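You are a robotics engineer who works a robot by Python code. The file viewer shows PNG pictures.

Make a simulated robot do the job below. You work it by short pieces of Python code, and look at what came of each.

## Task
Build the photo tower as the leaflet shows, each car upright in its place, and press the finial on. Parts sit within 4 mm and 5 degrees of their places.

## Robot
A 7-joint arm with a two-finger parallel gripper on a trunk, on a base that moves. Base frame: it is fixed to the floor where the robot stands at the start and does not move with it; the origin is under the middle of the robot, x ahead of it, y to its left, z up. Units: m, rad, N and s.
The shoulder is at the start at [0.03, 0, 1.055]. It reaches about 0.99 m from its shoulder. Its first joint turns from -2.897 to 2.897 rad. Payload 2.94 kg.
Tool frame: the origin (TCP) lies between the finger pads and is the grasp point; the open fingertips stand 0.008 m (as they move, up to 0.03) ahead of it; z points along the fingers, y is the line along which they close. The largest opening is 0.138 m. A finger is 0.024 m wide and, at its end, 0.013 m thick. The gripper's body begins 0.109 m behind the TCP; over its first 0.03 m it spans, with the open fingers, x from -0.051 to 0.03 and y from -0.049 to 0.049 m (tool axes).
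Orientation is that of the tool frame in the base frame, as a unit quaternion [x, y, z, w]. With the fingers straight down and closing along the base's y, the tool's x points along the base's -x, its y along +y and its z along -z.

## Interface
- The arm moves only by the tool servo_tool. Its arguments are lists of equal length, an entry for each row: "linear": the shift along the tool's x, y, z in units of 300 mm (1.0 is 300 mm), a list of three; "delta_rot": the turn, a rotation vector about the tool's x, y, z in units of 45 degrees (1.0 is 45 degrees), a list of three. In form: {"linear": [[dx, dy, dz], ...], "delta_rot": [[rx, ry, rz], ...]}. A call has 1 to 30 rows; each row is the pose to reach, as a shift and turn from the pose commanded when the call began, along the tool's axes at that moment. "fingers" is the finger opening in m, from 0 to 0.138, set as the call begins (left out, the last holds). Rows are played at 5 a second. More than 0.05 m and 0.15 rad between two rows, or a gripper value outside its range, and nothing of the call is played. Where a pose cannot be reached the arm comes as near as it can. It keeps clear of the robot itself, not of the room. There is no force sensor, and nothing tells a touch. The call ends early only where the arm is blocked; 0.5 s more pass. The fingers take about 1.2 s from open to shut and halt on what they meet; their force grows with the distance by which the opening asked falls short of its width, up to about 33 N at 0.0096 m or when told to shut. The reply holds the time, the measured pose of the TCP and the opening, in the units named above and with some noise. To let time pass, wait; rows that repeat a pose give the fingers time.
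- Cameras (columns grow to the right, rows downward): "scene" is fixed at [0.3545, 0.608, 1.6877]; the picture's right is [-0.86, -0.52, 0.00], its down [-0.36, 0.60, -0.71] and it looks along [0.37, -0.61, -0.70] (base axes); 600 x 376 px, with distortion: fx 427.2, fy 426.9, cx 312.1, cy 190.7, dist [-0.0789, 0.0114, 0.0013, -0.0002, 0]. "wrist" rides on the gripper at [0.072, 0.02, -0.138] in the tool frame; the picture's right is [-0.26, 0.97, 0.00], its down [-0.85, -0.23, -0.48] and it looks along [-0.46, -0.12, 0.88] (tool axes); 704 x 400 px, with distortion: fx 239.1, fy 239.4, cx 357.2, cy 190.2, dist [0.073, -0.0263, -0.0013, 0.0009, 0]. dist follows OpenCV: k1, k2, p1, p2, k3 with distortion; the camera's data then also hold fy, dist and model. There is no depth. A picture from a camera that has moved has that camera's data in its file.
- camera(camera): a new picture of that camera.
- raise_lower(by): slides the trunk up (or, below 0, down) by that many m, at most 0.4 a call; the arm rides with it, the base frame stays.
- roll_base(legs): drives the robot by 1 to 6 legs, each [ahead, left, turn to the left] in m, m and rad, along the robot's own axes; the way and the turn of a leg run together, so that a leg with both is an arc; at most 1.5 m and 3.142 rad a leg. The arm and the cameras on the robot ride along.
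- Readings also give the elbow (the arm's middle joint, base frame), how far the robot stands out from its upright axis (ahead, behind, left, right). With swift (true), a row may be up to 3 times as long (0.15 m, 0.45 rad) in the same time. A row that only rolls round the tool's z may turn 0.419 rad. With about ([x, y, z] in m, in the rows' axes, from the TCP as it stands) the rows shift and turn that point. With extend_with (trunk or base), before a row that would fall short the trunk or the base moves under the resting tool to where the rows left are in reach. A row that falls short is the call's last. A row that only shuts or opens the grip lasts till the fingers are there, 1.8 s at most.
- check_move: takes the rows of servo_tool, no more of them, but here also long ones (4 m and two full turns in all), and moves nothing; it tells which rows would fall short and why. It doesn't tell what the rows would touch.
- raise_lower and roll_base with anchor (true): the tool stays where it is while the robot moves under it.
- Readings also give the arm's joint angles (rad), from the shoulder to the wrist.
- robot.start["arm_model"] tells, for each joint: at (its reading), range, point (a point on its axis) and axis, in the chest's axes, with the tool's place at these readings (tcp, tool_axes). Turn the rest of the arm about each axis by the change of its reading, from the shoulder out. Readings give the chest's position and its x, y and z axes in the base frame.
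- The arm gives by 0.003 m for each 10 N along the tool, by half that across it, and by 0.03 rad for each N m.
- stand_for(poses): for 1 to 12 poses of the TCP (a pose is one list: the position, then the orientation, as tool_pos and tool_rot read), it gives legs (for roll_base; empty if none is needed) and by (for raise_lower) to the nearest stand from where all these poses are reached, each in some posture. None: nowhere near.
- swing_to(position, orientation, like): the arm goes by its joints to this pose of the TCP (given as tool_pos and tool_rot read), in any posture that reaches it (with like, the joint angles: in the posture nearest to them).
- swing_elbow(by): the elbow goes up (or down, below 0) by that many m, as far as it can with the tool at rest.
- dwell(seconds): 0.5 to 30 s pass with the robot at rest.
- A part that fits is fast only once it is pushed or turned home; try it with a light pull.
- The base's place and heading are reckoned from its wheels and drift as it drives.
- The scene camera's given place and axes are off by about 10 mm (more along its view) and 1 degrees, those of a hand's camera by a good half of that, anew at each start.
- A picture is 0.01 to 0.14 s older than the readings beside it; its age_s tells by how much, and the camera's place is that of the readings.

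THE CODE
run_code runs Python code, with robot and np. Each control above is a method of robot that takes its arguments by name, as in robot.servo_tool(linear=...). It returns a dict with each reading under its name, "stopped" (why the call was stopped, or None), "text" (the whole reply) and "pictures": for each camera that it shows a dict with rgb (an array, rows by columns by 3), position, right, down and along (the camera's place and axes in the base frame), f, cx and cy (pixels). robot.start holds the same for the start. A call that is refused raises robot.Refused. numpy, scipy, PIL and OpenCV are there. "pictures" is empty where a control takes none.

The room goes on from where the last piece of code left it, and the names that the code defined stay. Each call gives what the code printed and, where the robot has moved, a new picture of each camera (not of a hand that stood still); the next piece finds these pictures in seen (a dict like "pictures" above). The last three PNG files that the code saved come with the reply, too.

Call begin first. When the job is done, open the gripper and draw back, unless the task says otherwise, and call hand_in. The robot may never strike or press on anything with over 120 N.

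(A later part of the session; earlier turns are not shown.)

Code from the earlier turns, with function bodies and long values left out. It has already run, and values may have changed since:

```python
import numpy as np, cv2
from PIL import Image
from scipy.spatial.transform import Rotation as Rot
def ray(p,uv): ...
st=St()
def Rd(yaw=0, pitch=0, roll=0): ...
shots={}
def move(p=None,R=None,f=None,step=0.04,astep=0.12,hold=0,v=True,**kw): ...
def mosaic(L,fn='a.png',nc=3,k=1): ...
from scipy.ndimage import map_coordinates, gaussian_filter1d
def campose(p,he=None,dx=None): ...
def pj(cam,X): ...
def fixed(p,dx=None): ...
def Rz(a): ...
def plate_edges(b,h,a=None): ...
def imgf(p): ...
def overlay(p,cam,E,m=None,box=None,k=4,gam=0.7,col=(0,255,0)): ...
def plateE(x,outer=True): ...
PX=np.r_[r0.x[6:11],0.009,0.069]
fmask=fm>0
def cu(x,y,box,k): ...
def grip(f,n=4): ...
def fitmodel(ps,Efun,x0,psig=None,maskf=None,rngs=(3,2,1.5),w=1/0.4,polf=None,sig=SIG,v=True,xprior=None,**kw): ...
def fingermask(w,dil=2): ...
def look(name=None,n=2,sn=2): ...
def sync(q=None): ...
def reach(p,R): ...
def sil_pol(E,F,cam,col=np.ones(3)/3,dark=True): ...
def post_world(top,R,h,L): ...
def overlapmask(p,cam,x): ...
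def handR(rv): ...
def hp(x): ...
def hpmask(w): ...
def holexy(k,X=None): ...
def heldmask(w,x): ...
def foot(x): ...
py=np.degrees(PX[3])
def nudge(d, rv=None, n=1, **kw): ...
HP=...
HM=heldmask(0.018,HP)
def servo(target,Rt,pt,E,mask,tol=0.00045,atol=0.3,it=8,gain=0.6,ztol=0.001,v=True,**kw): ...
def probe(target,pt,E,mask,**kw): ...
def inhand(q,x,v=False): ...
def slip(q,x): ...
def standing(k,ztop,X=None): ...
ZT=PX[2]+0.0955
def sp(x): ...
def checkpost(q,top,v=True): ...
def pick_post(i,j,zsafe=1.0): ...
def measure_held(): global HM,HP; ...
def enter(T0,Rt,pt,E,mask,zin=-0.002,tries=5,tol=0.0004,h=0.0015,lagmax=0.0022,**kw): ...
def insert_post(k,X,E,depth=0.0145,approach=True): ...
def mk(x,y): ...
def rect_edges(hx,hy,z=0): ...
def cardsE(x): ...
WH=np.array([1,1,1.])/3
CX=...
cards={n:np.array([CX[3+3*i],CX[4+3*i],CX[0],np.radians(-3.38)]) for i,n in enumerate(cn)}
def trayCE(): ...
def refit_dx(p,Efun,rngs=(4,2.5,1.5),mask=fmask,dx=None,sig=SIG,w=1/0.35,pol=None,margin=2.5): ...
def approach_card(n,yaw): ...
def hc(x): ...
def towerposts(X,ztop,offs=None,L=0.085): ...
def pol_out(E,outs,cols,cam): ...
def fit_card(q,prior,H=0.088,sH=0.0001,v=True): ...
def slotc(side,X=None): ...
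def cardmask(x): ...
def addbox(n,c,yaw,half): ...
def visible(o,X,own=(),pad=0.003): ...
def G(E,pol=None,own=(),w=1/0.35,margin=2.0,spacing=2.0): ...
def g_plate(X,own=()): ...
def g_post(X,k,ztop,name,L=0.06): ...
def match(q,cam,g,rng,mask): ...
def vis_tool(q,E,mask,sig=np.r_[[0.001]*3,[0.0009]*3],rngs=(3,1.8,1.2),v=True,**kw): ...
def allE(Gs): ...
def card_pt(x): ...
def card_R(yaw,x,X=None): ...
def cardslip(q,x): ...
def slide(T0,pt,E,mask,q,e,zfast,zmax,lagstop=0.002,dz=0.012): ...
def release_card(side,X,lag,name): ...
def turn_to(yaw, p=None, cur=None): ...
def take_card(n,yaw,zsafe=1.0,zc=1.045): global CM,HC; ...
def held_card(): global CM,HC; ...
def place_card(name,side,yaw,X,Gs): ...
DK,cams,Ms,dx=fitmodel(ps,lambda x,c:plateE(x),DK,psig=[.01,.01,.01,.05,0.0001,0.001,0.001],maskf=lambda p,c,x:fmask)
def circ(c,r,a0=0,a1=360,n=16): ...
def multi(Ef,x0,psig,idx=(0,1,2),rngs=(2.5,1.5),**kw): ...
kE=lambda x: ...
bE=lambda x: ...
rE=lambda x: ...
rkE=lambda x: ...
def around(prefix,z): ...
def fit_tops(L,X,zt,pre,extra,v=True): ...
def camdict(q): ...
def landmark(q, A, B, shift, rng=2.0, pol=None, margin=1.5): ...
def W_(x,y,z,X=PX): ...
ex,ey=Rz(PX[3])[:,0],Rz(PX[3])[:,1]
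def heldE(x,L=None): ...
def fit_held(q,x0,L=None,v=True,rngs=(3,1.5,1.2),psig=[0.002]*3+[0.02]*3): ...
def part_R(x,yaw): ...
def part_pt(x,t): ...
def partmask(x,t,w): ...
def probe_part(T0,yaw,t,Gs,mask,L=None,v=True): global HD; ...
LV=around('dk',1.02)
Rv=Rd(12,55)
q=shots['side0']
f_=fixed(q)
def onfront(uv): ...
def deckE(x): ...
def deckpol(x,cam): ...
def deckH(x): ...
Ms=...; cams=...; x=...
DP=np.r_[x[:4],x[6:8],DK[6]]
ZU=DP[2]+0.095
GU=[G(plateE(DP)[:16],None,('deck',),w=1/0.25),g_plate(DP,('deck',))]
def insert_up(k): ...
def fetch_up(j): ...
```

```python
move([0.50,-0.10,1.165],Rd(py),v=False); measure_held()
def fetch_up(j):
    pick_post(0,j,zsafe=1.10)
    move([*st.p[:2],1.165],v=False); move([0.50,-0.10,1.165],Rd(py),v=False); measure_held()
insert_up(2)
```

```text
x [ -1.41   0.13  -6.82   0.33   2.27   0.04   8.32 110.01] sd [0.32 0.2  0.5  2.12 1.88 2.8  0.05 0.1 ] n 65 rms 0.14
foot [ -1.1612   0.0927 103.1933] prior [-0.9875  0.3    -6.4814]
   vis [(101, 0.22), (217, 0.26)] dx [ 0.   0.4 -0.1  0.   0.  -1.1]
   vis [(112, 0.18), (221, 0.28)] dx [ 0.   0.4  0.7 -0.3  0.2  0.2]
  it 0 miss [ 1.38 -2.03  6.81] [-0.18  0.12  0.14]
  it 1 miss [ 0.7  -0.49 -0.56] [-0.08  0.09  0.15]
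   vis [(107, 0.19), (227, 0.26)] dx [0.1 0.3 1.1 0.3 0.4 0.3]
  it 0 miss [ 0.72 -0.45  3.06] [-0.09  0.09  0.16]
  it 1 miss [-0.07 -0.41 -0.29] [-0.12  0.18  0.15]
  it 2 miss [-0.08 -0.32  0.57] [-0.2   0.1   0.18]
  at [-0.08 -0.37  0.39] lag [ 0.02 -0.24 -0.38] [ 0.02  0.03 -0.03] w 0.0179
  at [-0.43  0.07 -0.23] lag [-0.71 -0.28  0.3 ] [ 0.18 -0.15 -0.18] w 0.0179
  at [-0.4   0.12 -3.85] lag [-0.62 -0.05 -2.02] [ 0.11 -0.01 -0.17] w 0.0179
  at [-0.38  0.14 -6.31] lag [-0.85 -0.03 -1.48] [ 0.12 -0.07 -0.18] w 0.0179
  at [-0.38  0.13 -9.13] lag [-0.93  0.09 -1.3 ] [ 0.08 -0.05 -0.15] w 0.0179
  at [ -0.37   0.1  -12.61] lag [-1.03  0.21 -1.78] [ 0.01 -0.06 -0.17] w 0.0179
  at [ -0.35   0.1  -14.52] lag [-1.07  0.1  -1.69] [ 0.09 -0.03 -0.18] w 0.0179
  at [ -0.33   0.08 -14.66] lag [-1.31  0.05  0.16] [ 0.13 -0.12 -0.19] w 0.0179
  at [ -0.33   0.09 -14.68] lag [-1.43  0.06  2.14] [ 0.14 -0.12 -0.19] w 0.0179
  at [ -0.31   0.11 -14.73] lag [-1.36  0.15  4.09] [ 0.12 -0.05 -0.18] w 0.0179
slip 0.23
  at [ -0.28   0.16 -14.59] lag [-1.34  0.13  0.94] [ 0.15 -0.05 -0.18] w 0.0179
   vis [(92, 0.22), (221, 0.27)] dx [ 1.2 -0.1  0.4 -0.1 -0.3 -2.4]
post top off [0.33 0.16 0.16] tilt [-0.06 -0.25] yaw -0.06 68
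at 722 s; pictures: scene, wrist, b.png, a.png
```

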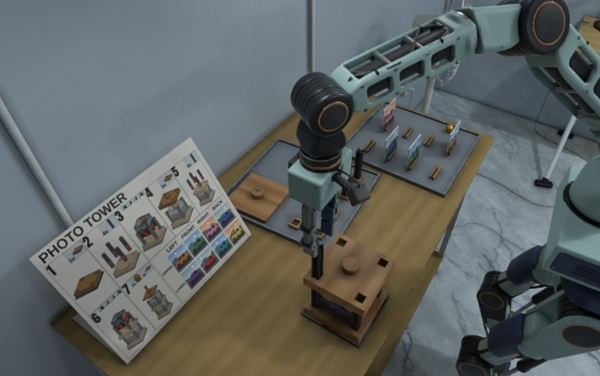

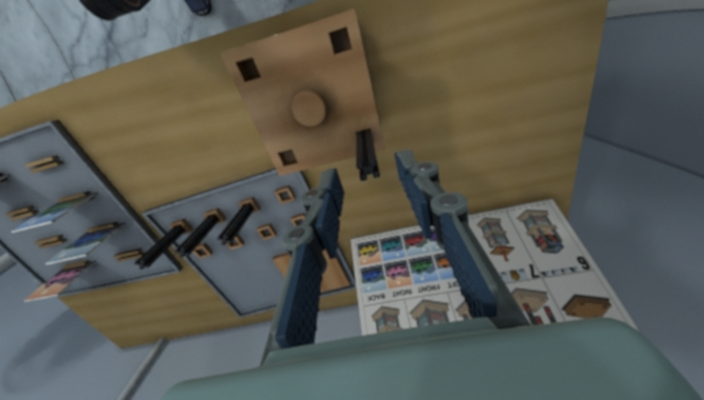

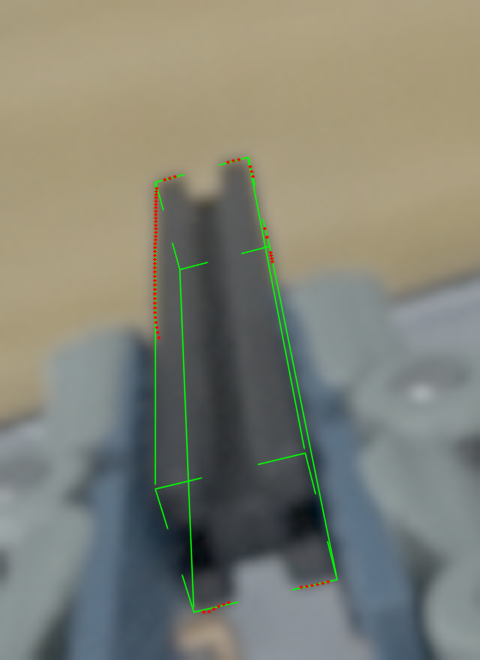

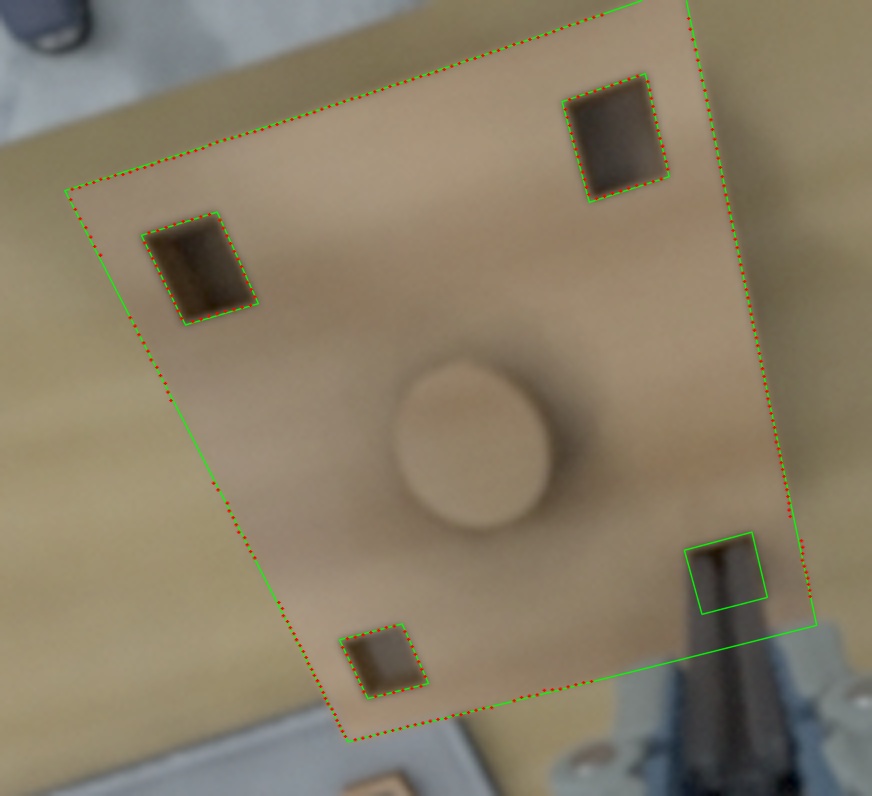

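```python
fetch_up(1); insert_up(3)
```

```text
post seen off [-0.34  0.91] 68
grasp err (array([-0.5,  0.6,  0.5]), array([ 0.24, -0.16, -0.18]))
w 0.0182
x [ -1.01   0.66  -6.32   9.34   5.65  -0.99   8.41 110.02] sd [0.31 0.19 0.5  1.99 1.9  2.81 0.05 0.1 ] n 67 rms 0.27
foot [ -0.3905  -0.3724 103.6969] prior [-0.4797  0.3    -5.4913]
   vis [(66, 0.14), (165, 0.22)] dx [ 0.1  0.5 -0.2  0.  -0.2 -2.3]
   vis [(57, 0.17), (157, 0.19)] dx [ 0.4  0.6 -0.1 -0.1 -0.5 -2.3]
  it 0 miss [-0.59  1.08  4.93] [ 0.02 -0.1  -0.14]
  it 1 miss [0.06 0.1  0.4 ] [ 0.01 -0.08 -0.12]
   vis [(56, 0.16), (158, 0.19)] dx [ 0.1  0.7  0.3 -0.2 -0.4 -2.9]
  it 0 miss [0.06 0.16 3.95] [ 0.01 -0.08 -0.11]
  it 1 miss [-0.48 -0.15  0.74] [ 0.01 -0.06 -0.1 ]
  it 2 miss [-0.51 -0.16 -0.4 ] [ 0.03 -0.06 -0.13]
  it 3 miss [ 0.41  0.43 -0.46] [-0.07 -0.13 -0.08]
  it 4 miss [ 0.1  -0.84 -0.62] [ 0.12 -0.06 -0.07]
  it 5 miss [ 0.05  0.1  -0.13] [ 0.08 -0.06 -0.09]
  at [0.49 0.38 0.35] lag [0.47 0.54 0.28] [-0.11  0.   -0.08] w 0.0182
  at [-0.1   0.01 -0.71] lag [0.13 0.36 0.52] [-0.12  0.01 -0.07] w 0.0182
  at [-0.02  0.02 -2.51] lag [0.19 0.28 0.02] [-0.06  0.02 -0.05] w 0.0182
  at [ 0.09  0.08 -5.17] lag [0.28 0.31 0.36] [-0.04  0.02 -0.04] w 0.0182
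  at [-0.15 -0.26 -9.25] lag [-0.08 -0.01 -0.72] [-0.04 -0.07  0.12] w 0.0182
  at [ -0.17  -0.31 -12.45] lag [-0.07 -0.08 -0.92] [-0.07 -0.03  0.11] w 0.0182
  at [ -0.14  -0.27 -13.53] lag [-0.2  -0.16  0.  ] [-0.06 -0.09  0.11] w 0.0182
  at [ -0.14  -0.24 -13.68] lag [-0.21 -0.24  1.85] [-0.04 -0.07  0.11] w 0.0182
  at [ -0.11  -0.2  -13.66] lag [-0.41 -0.29  3.87] [-0.03 -0.17  0.08] w 0.0182
slip 0.45
  at [  0.23   0.08 -13.69] lag [0.26 0.04 0.78] [-0.06  0.01  0.01] w 0.0182
   vis [(56, 0.17), (156, 0.18)] dx [ 0.6  0.5  0.4 -0.1 -0.7 -1.4]
post top off [ 1.    0.07 -0.08] tilt [-0.18 -0.32] yaw -0.52 59
at 761 s; pictures: scene, wrist, b.png, a.png
```

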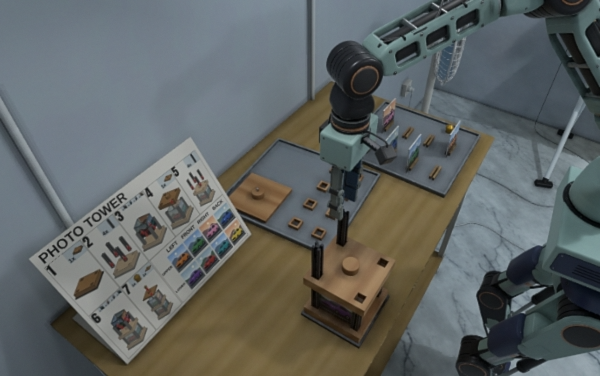

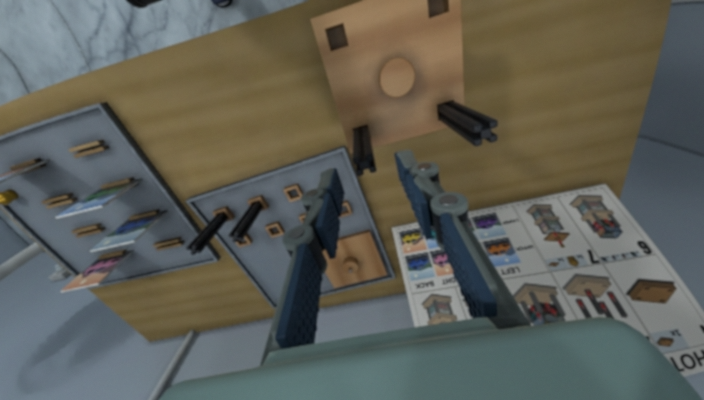

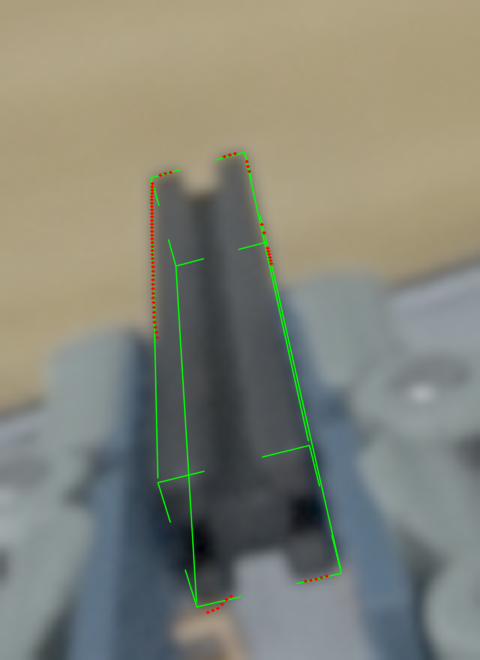

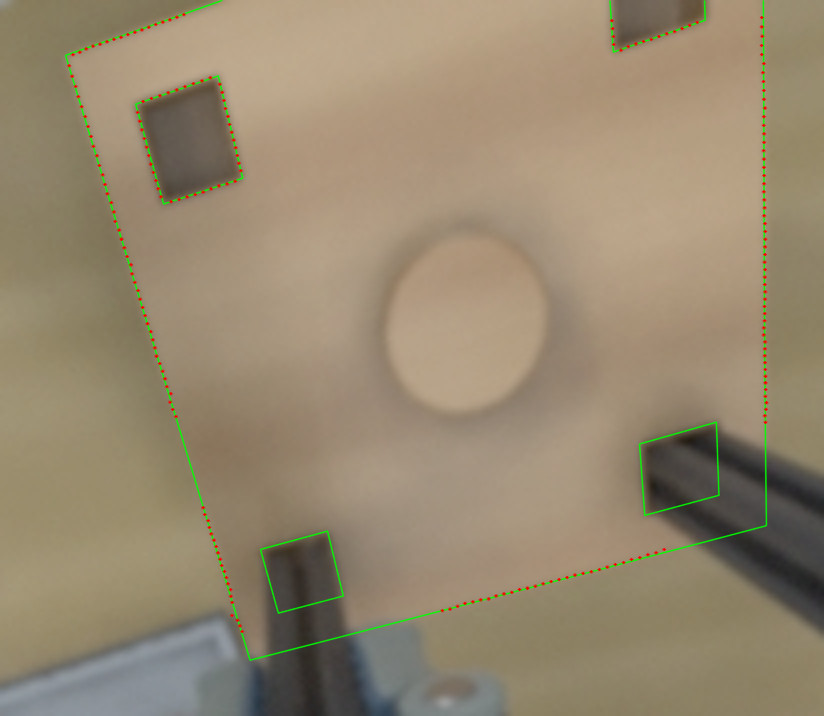

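```python
DP[3]+=0.002; DP[:2]-=[0.0003,0.0005]
def mkGU():
    g=[G(plateE(DP)[:16],None,('deck',),w=1/0.25),g_plate(DP,('deck',))]; g[1]['w']=1/0.5; return g
GU=mkGU()
def fetch_up(j):
    pick_post(0,j,zsafe=1.10)
    move([*st.p[:2],1.165],v=False); move([0.47,-0.12,1.165],Rd(py,-10),v=False); measure_held(); move(R=Rd(py),v=False)
fetch_up(2); insert_up(1)
```

```text
post seen off [0.44 0.87] 67
grasp err (array([ 0.2, -0.1, -0.1]), array([-0.25,  0.04,  0.19]))
w 0.018
x [  0.62   0.17  -6.39  -2.16   2.63   0.82   8.39 110.01] sd [0.31 0.17 0.5  1.83 1.83 2.76 0.05 0.1 ] n 71 rms 0.08
foot [  0.9062   0.4059 103.6209] prior [ 0.2254  0.3    -6.1321]
   vis [(33, 0.18), (105, 0.28)] dx [-0.8 -0.3  1.1 -0.5 -0.   0.8]
   vis [(24, 0.13), (93, 0.28)] dx [-0.   0.4  0.8 -0.2 -0.1  0.3]
  it 0 miss [-1.57 -1.61  5.95] [ 0.05 -0.15 -0.04]
  it 1 miss [-0.29  1.06  0.2 ] [ 0.09 -0.23 -0.05]
  it 2 miss [0.21 0.12 0.15] [ 0.09 -0.13 -0.03]
   vis [(27, 0.12), (91, 0.24)] dx [-0.1  0.1  1.1 -0.3 -0.2  0.4]
  it 0 miss [0.23 0.15 3.68] [ 0.08 -0.09 -0.04]
  it 1 miss [ 0.22  0.1  -0.59] [ 0.06 -0.08 -0.01]
  at [-0.27  0.87 -0.09] lag [-0.49  0.83  0.31] [-0.01 -0.06 -0.03] w 0.018
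  at [-0.04  0.32 -1.74] lag [-0.3   0.65 -0.04] [ 0.03 -0.01 -0.  ] w 0.018
  at [ 0.15  0.59 -2.94] lag [0.06 0.95 0.05] [0.01 0.08 0.06] w 0.018
  at [ 0.33  0.49 -6.03] lag [ 0.24  1.07 -0.03] [-0.01  0.06 -0.06] w 0.018
  at [ 0.08  0.34 -8.5 ] lag [-0.    0.8   0.49] [0.13 0.01 0.03] w 0.018
  at [  0.15   0.35 -11.89] lag [0.08 1.08 0.1 ] [0.05 0.   0.03] w 0.018
  at [  0.08   0.39 -13.59] lag [0.15 1.16 0.4 ] [0.08 0.06 0.04] w 0.018
  at [  0.06   0.41 -13.57] lag [0.18 1.19 2.42] [0.14 0.07 0.05] w 0.018
  at [  0.2    0.37 -13.74] lag [0.27 1.21 4.25] [ 0.17  0.03 -0.01] w 0.018
slip -0.2
  at [  0.21   0.36 -13.64] lag [0.29 1.29 0.89] [ 0.13  0.04 -0.04] w 0.018
   vis [(24, 0.12), (122, 0.3)] dx [-0.8  0.1  0.9 -0.3  0.1  0.6]
post top off [0.83 0.57 0.25] tilt [0.04 0.58] yaw 0.4 66
at 798 s; pictures: scene, wrist, b.png, a.png
```

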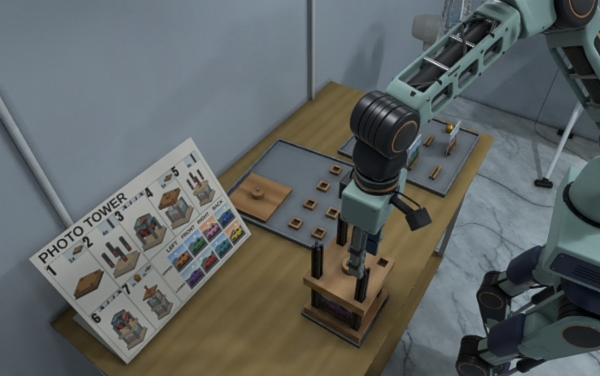

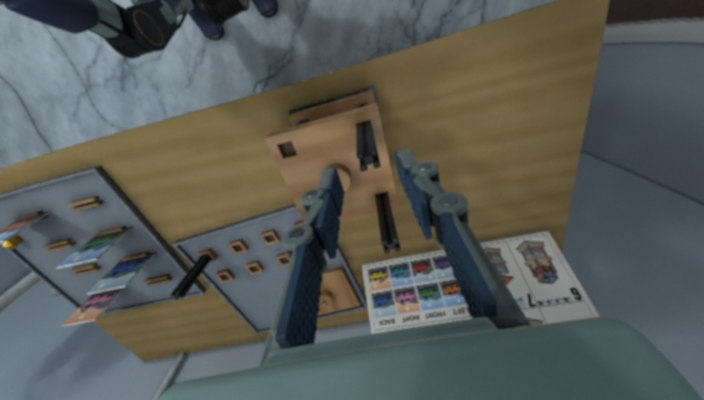

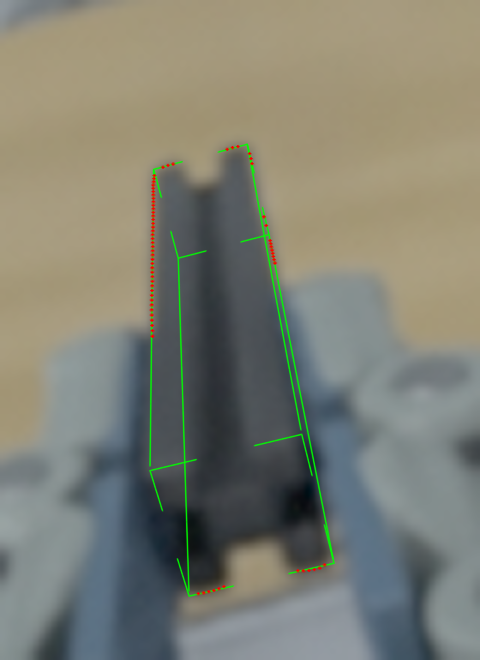

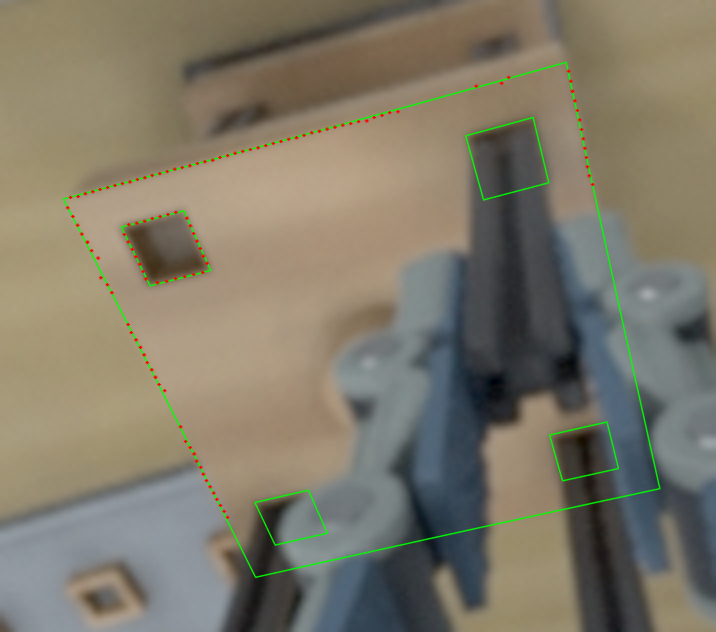

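```python
fetch_up(3)
Rt=Rd(np.degrees(DP[3])); move([*holexy(0,DP),1.165],Rt,v=False); move([*holexy(0,DP),1.092],Rt,v=False,step=0.025)
q=look('u0ref',3); st.p,st.R=vis_tool(q,GU,HM)
Gx=[]
for k in (1,2):
    E,F=post_world(np.r_[holexy(k,DP),DP[2]+0.07],Rz(DP[3]),0.0082,0.067); P_=sil_pol(E[:4],F[:4],q['cam'])
    for i in range(4):
        if np.any(P_[i]):
            mid=E[i].mean(0); sh=np.cross(mid-q['cam'][0],[0,0,1]); sh/=np.linalg.norm(sh)
            l=landmark(q,E[i,0],E[i,1],sh,pol=P_[i]); Gx.append(G([l[0]],[l[1]],('U%d'%k,'deck'),w=1/0.4))
GU=mkGU()+Gx; vis_tool(q,GU,HM)
Image.fromarray(overlay(q,q['cam'],allE(GU),q['m'],k=5,gam=0.6)).save('a.png')
```

```text
post seen off [ 0.59 -0.29] 67
grasp err (array([0.8, 0.7, 0.1]), array([-0.31, -0.  , -0.2 ]))
w 0.0178
x [  0.7   -0.3   -6.28 -12.65   3.01   0.09   8.33 110.01] sd [0.31 0.17 0.5  1.84 1.83 2.78 0.05 0.1 ] n 71 rms 0.08
foot [  1.0354   1.0945 103.7205] prior [ 0.7912  0.3    -5.8771]
   vis [(10, 0.28), (96, 0.29)] dx [-0.4 -0.2  0.7 -0.3  0.1  0.4]
lm [-0.21 -0.3 ] 28 rms 0.04 [-42. -34. -20.]
lm [-0.42 -0.53] 25 rms 0.05 [50. 39. 28.]
lm [-0.11 -0.4 ] 34 rms 0.06 [-46. -40. -28.]
lm [-0.82 -0.78] 33 rms 0.05 [48. 42. 31.]
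   vis [(10, 0.28), (96, 0.29), (14, 0.03), (12, 0.05), (17, 0.06), (14, 0.05)] dx [-0.4 -0.2  0.7 -0.3  0.1  0.4]
at 819 s; pictures: scene, wrist, b.png, a.png
```

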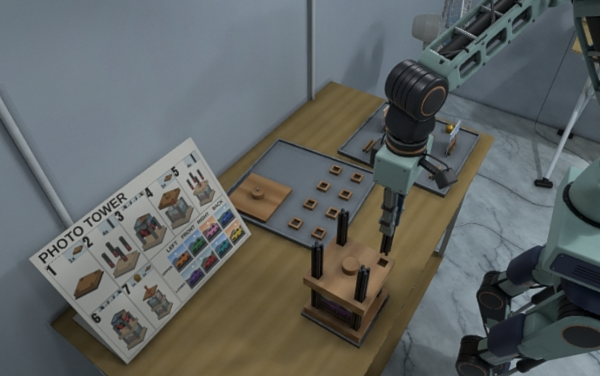

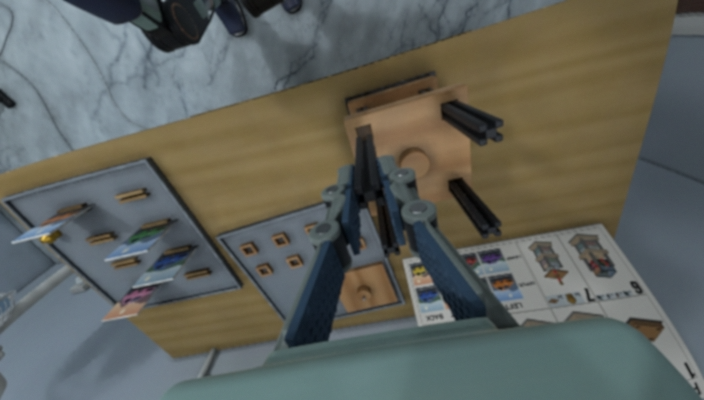

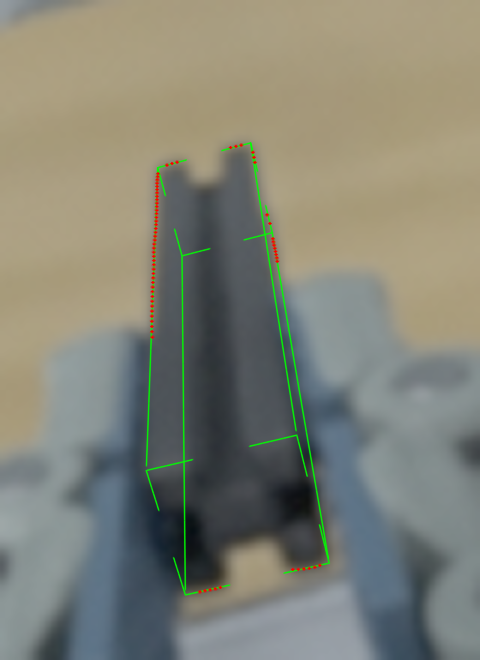

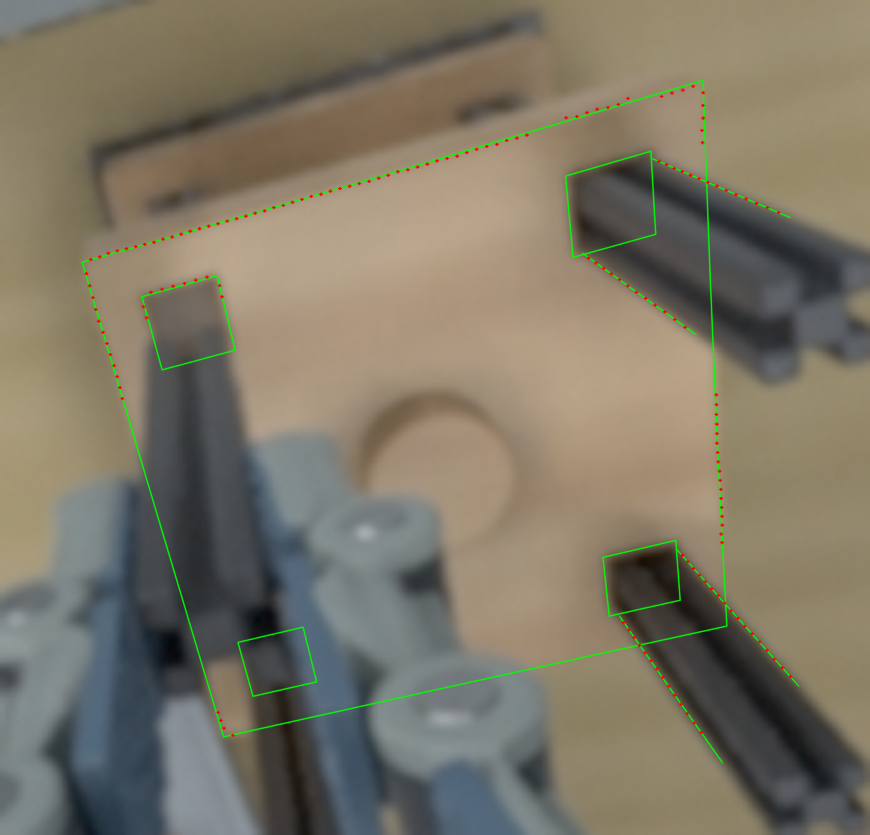

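```python
insert_up(0)
```

```text
vis [(10, 0.27), (92, 0.29), (14, 0.06), (13, 0.07), (17, 0.09), (12, 0.1)] dx [-0.3 -0.2  1.2 -0.3  0.1  0.9]
   vis [(7, 0.31), (103, 0.33), (18, 0.07), (16, 0.11), (21, 0.07), (8, 0.12)] dx [-0.4  0.5  0.9 -0.5  0.1  1.5]
  it 0 miss [2.3  0.9  4.77] [ 0.18 -0.06  0.15]
  it 1 miss [-0.33  0.7  -0.12] [ 0.13 -0.12  0.13]
   vis [(0, 0), (103, 0.31), (19, 0.13), (17, 0.11), (22, 0.06), (5, 0.2)] dx [-0.7  0.2  0.6 -0.1  0.5  1.3]
  it 0 miss [-0.23  0.7   3.35] [ 0.13 -0.16  0.15]
  it 1 miss [ 0.22 -0.25 -0.64] [ 0.14 -0.1   0.11]
  at [-0.26  0.49 -0.77] lag [-0.31  0.49 -0.33] [ 0.07  0.03 -0.04] w 0.0178
  at [-0.23  0.35 -2.31] lag [-0.52  0.72 -0.57] [-0.   -0.03  0.03] w 0.0178
  at [-0.06 -0.2  -4.59] lag [-0.31  0.18  0.15] [ 0.05  0.04 -0.05] w 0.0178
  at [-0.52 -0.16 -7.77] lag [-0.98 -0.02 -0.03] [ 0.15 -0.07 -0.09] w 0.0178
  at [ -0.43  -0.04 -11.29] lag [-1.05  0.04 -0.56] [ 0.16 -0.07 -0.05] w 0.0178
  at [ -0.36   0.1  -12.94] lag [-0.97  0.41 -0.21] [ 0.03  0.   -0.06] w 0.0178
  at [ -0.19   0.11 -14.33] lag [-1.07  0.29  0.4 ] [ 0.12 -0.09 -0.  ] w 0.0178
  at [ -0.19   0.11 -14.31] lag [-1.12  0.44  2.43] [ 0.05 -0.08 -0.  ] w 0.0178
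  at [ -0.16   0.11 -14.35] lag [-1.22  0.54  4.39] [ 0.01 -0.12 -0.01] w 0.0178
slip -0.42
  at [ -0.16   0.11 -14.39] lag [-1.17  0.47  0.76] [ 0.05 -0.09 -0.02] w 0.0178
   vis [(0, 0), (116, 0.33), (14, 0.1), (13, 0.06), (17, 0.07), (0, 0)] dx [-0.9 -0.2  0.4  0.1  0.4  0.2]
post top off [0.21 0.01 0.36] tilt [-0.02  0.24] yaw 0.64 67
at 838 s; pictures: scene, wrist, a.png
```

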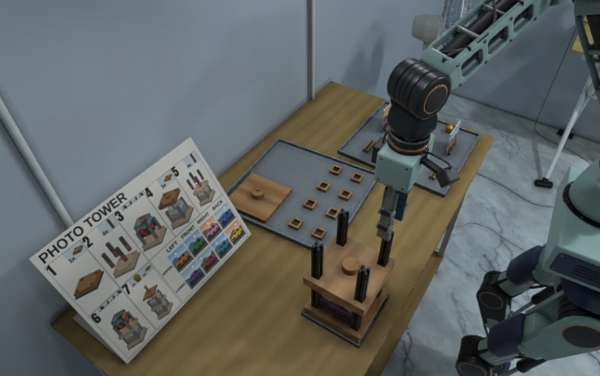

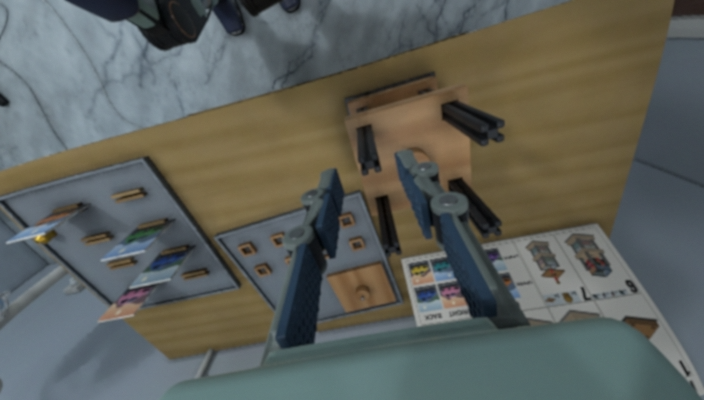

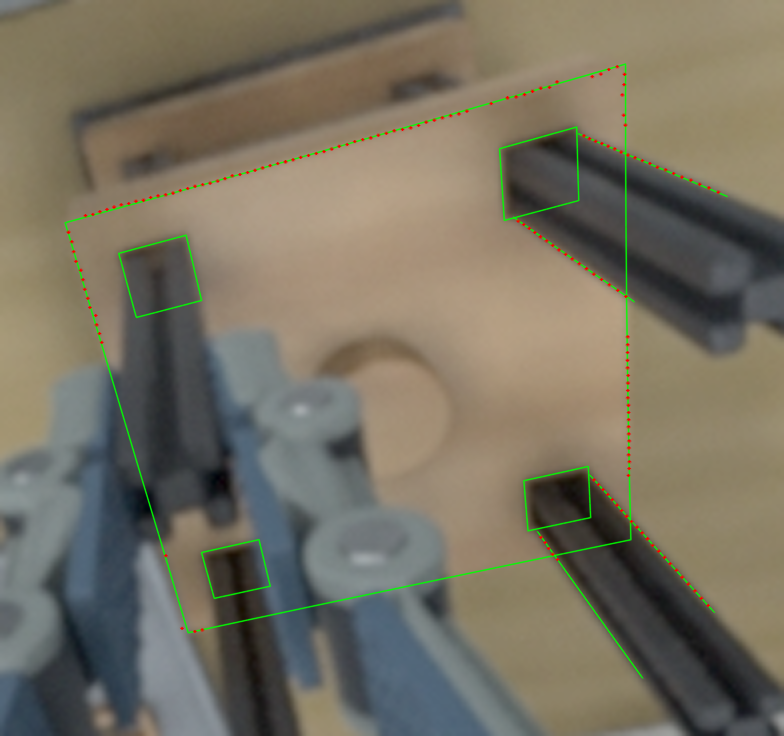

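```python
move([*st.p[:2],1.115],v=False); move([*DP[:2],1.115],Rd(py),f=0.138,v=False); sync()
LU=around('ut',1.105)
gd=g_plate(DP,('deck',))
xu,ims=fit_tops(LU,DP,ZU,'U',[gd]); print(ZU)
mosaic(ims,nc=2,fn='a.png')
```

```text
[-0.087, 0.684, 0.967, 1.419, -0.565, 1.33, 1.143] [0.363, -0.1685, 1.4526]
tops [[-0.24, -0.12], [0.11, 0.44], [0.25, 0.23], [0.39, -0.15]] z 1.0458104402388435 h 0.008379151617367917
[0.1  0.1  0.1  0.1  0.1  0.1  0.1  0.1  0.2  0.02]
[[-0.8 -0.1  1.   1.4 -0.9  0.1]
 [-0.5  0.6  0.9 -1.4 -0.8  0.1]
 [ 0.3 -0.2  1.   0.4  1.  -0.9]
 [ 0.4  0.2  0.7 -0.3  1.2 -0.1]]
1.0437723489602304
at 861 s; pictures: scene, wrist, a.png
```

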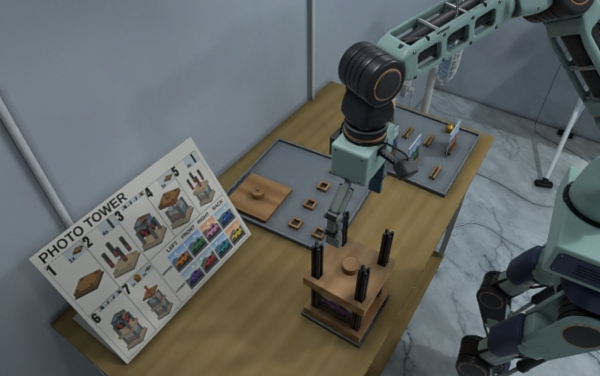

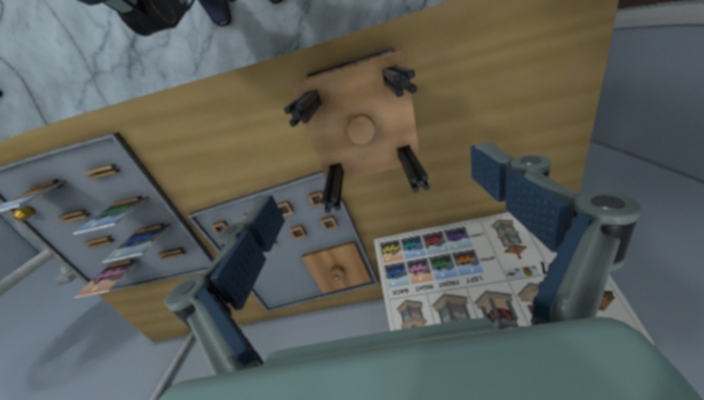

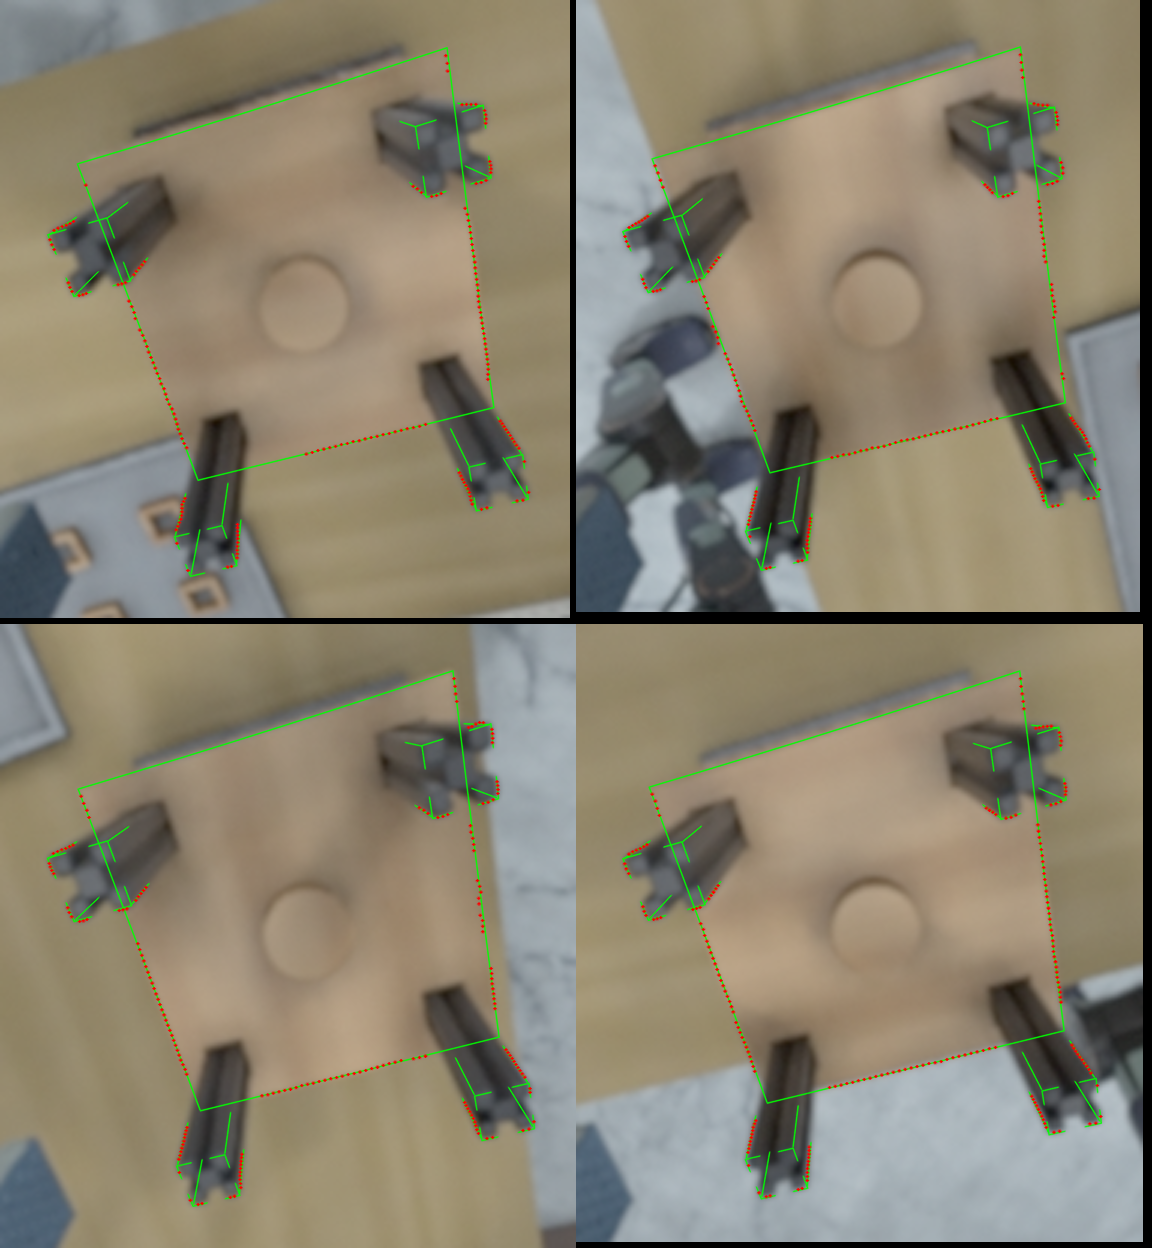

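```python
DP[2]=0.9484; ZU=1.0446; DP[:2]+=[0.0001,0.0001]
for k in range(4): addbox('U%d'%k,[*holexy(k,DP),(DP[2]+ZU)/2],DP[3],[0.0085,0.0085,(ZU-DP[2])/2])
addbox('deck',[*DP[:2],DP[2]-0.012],DP[3],[0.07,0.07,0.012])
gd=g_plate(DP,('deck',)); gd['w']=1/0.45
GUC=[gd]+[g_post(DP,k,ZU,'U%d'%k) for k in range(4)]
take_card('green',90,zsafe=1.11)
turn_to(0,[0.54,-0.17,1.045]); held_card()
q=place_card('green','front',90,DP,GUC)
```

```text
vis n 92 rms 0.62 dx [-2.2  0.6  7.3  0.  -1.1  3.1]
  it 0 miss [-2.91 -1.7  13.08] [-0.32 -0.15 -0.02]
  it 1 miss [ 0.17  1.64 -6.52] [ 0.17 -0.02 -0.17]
  it 2 miss [ 0.08 -2.1   2.93] [ 0.17 -0.05 -0.06]
  it 3 miss [ 0.19  1.35 -1.22] [ 0.18 -0.09 -0.14]
   vis n 58 rms 0.66 dx [-1.4  1.   2.7  0.2 -0.   0.2]
  it 0 miss [-1.25 -0.45 -3.6 ] [ 0.28 -0.    0.29]
  it 1 miss [-0.69 -1.58 -1.36] [ 0.2  -0.01  0.32]
  it 2 miss [ 1.7   1.77 -0.72] [-0.19 -0.31 -0.23]
  it 3 miss [-1.69  0.63  2.46] [-0.06  0.41 -0.17]
  it 4 miss [-0.45  0.48 -1.07] [0.28 0.03 0.24]
prior [ 0.4461  0.3    -1.0715  0.      4.7905  0.    ]
x [-1.99 -0.17 -1.17  1.82  3.33  6.26 91.68] sd [0.11 0.04 0.3  0.99 2.35 0.64 1.54] n 163 rms 0.14
[60 27 38 25  4  7  2]
HC [-0.7697 -0.1713 -1.1717  1.821   0.9986  4.693  88.    ]
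   vis [(70, 0.2), (12, 0.3), (0, 0), (33, 0.44), (33, 0.24)] dx [-0.1 -0.1 -0.5  0.3 -0.5  0.1]
  it 0 miss [ 0.28 -0.82  9.56] [-0.3   0.04 -0.29]
  it 1 miss [-0.15 -0.17  0.57] [0.1  0.31 0.24]
  it 2 miss [-0.12 -0.12  0.66] [0.09 0.31 0.25]
  it 3 miss [ 1.08  1.01 -0.45] [-0.09 -0.42 -0.24]
  it 4 miss [0.53 0.69 0.01] [0.02 0.07 0.04]
  it 5 miss [-0.43  0.02  0.02] [0.07 0.   0.11]
  at [0.54 0.69 3.4 ] lag [0.82 0.75 0.38] [-0.05  0.04 -0.05] w 0.004
  at [-0.89  0.45  1.85] lag [-0.29  0.72  0.83] [ 0.04  0.07 -0.02] w 0.004
  at [-1.    0.46 -0.84] lag [-0.91  1.08  0.14] [-0.04  0.03  0.05] w 0.004
  at [-0.09  1.12 -2.74] lag [-0.51  1.95  0.24] [-0.03  0.02 -0.03] w 0.004
  at [-0.4  -0.26 -4.76] lag [-0.82  1.1   0.22] [-0.01  0.05 -0.04] w 0.004
  at [ 0.46  0.32 -7.11] lag [-0.22  1.59 -0.13] [-0.04  0.02 -0.05] w 0.004
  at [  0.42  -0.39 -22.34] lag [ 0.01  1.1  -0.36] [-0.07  0.04 -0.04] w 0.004
  at [  0.58  -0.36 -36.46] lag [0.33 0.94 0.53] [-0.08  0.01 -0.05] w 0.004
  at [ -0.95  -0.02 -52.06] lag [-0.75  1.01 -0.08] [-0.02  0.11  0.01] w 0.004
  at [  0.22  -0.45 -67.56] lag [-0.22  0.53 -0.58] [ 0.01  0.   -0.07] w 0.004
  at [ -0.2    0.4  -82.03] lag [-0.53  1.23 -0.05] [-0.05  0.   -0.06] w 0.004
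  at [ -0.25  -0.98 -91.42] lag [-0.73 -0.06 -0.48] [ 0.03 -0.03 -0.06] w 0.004
  at [  0.06   0.44 -93.42] lag [-0.46  0.88 -0.47] [ 0.02  0.03 -0.07] w 0.004
  at [  0.06   0.41 -95.5 ] lag [-0.5   1.03 -0.55] [ 0.05 -0.02 -0.04] w 0.004
  at [  0.76  -0.57 -96.84] lag [0.21 0.14 0.1 ] [ 0.12 -0.03 -0.12] w 0.004
  at [  0.38  -0.56 -96.85] lag [-0.01 -0.06  2.09] [ 0.08 -0.18 -0.11] w 0.004
at 922 s; pictures: scene, wrist, b.png, a.png
```

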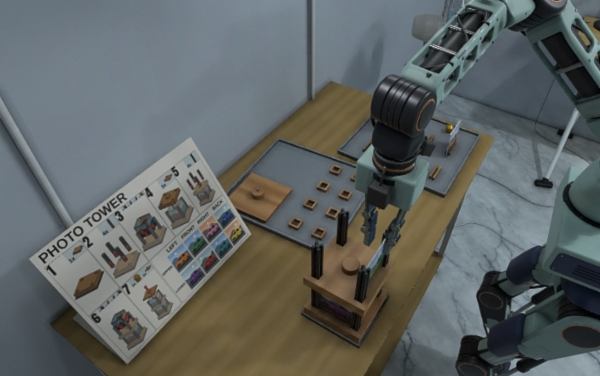

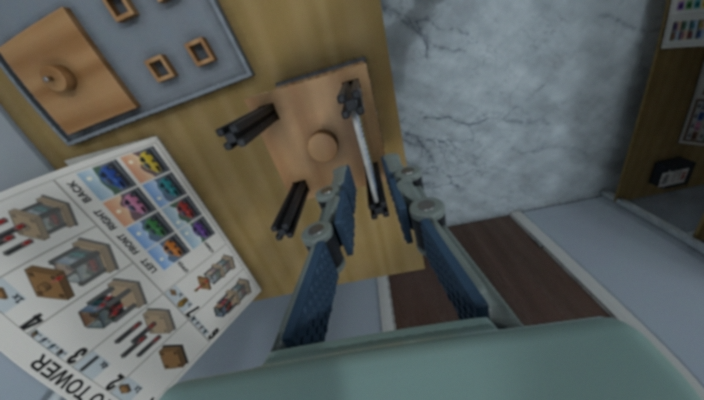

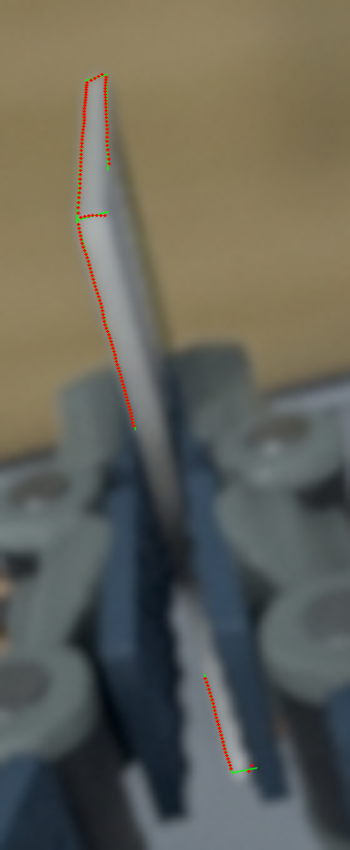

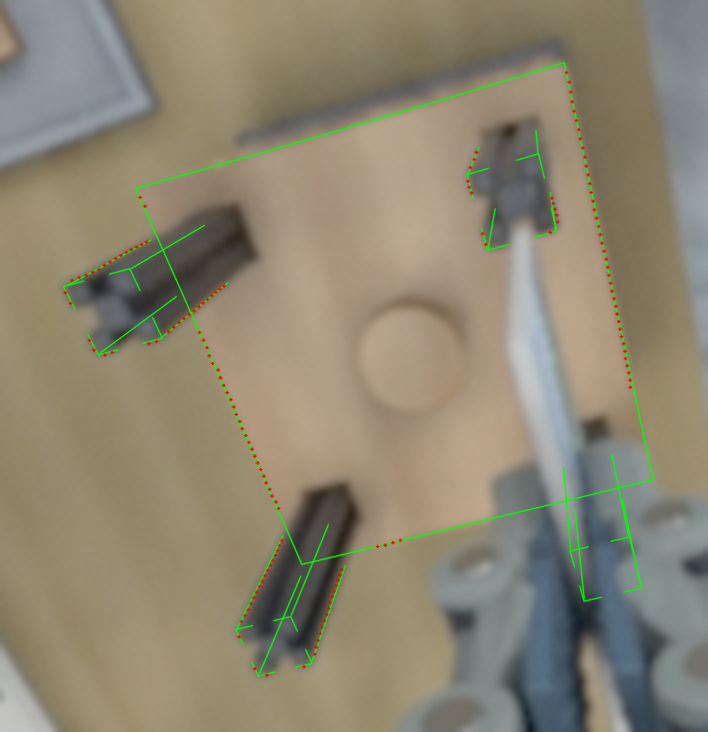

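```python
q=shots['kg_green']; Eg=np.concatenate([rect_edges(CX[1],CX[2])@Rz(cards[n][3]).T+cards[n][:3] for n in ('green','blue','orange','pink')])
Image.fromarray(overlay(q,campose(q),Eg,q['m'],box=(150,0,600,330),k=3,gam=0.7)).save('a.png')
move([*st.p[:2],1.11],v=False); turn_to(0,[0.56,-0.25,1.11]); move([0.60,-0.47,0.98],Rd(0),f=0.138,v=False); q=look('k4',3); print(st.dbg,st.last['text'])
E=trayCE(); Image.fromarray(overlay(q,campose(q),E,None,k=4,gam=0.7)).save('b.png')
vis_tool(q,E,fmask,occ=[],pol=[WH]*len(E),margin=1.5,rngs=(5,3,1.5))
```

```text
(array([ 0.5959, -0.4696,  0.9832]), array([ 0.5958, -0.4693,  0.983 ]), array([ 0.5973, -0.4691,  0.9832])) t: 929.1
tool_pos: [0.5965, -0.4696, 0.9834]
tool_rot: [0.0, 1.0, -0.003, -0.002]
gripper_width: 0.1377
joint angles: [1.122, 0.887, 0.962, 1.611, -0.806, 1.087, 0.08]
elbow: [0.277, -0.4679, 1.3976]
joints allow a turn about the tool's z of: [4.189, -3.316]
trunk travel left (down, up): [-0.406, 0.047]
robot x, y, heading: [0.0962, -0.2182, 0.009]
stands out: [0.553, 0.283, 0.283, 0.348]
chest position: [0.0946, -0.2202, 1.1858]
chest axes: [[0.9999, 0.0106, 0.0], [-0.0106, 0.9999, 0.0001], [0.0, -0.0001, 1.0]]
   vis n 167 rms 0.56 dx [-2.4  3.1 -5.6 -6.3 -3.3 10.6]
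at 929 s; pictures: scene, wrist, a.png, b.png
```

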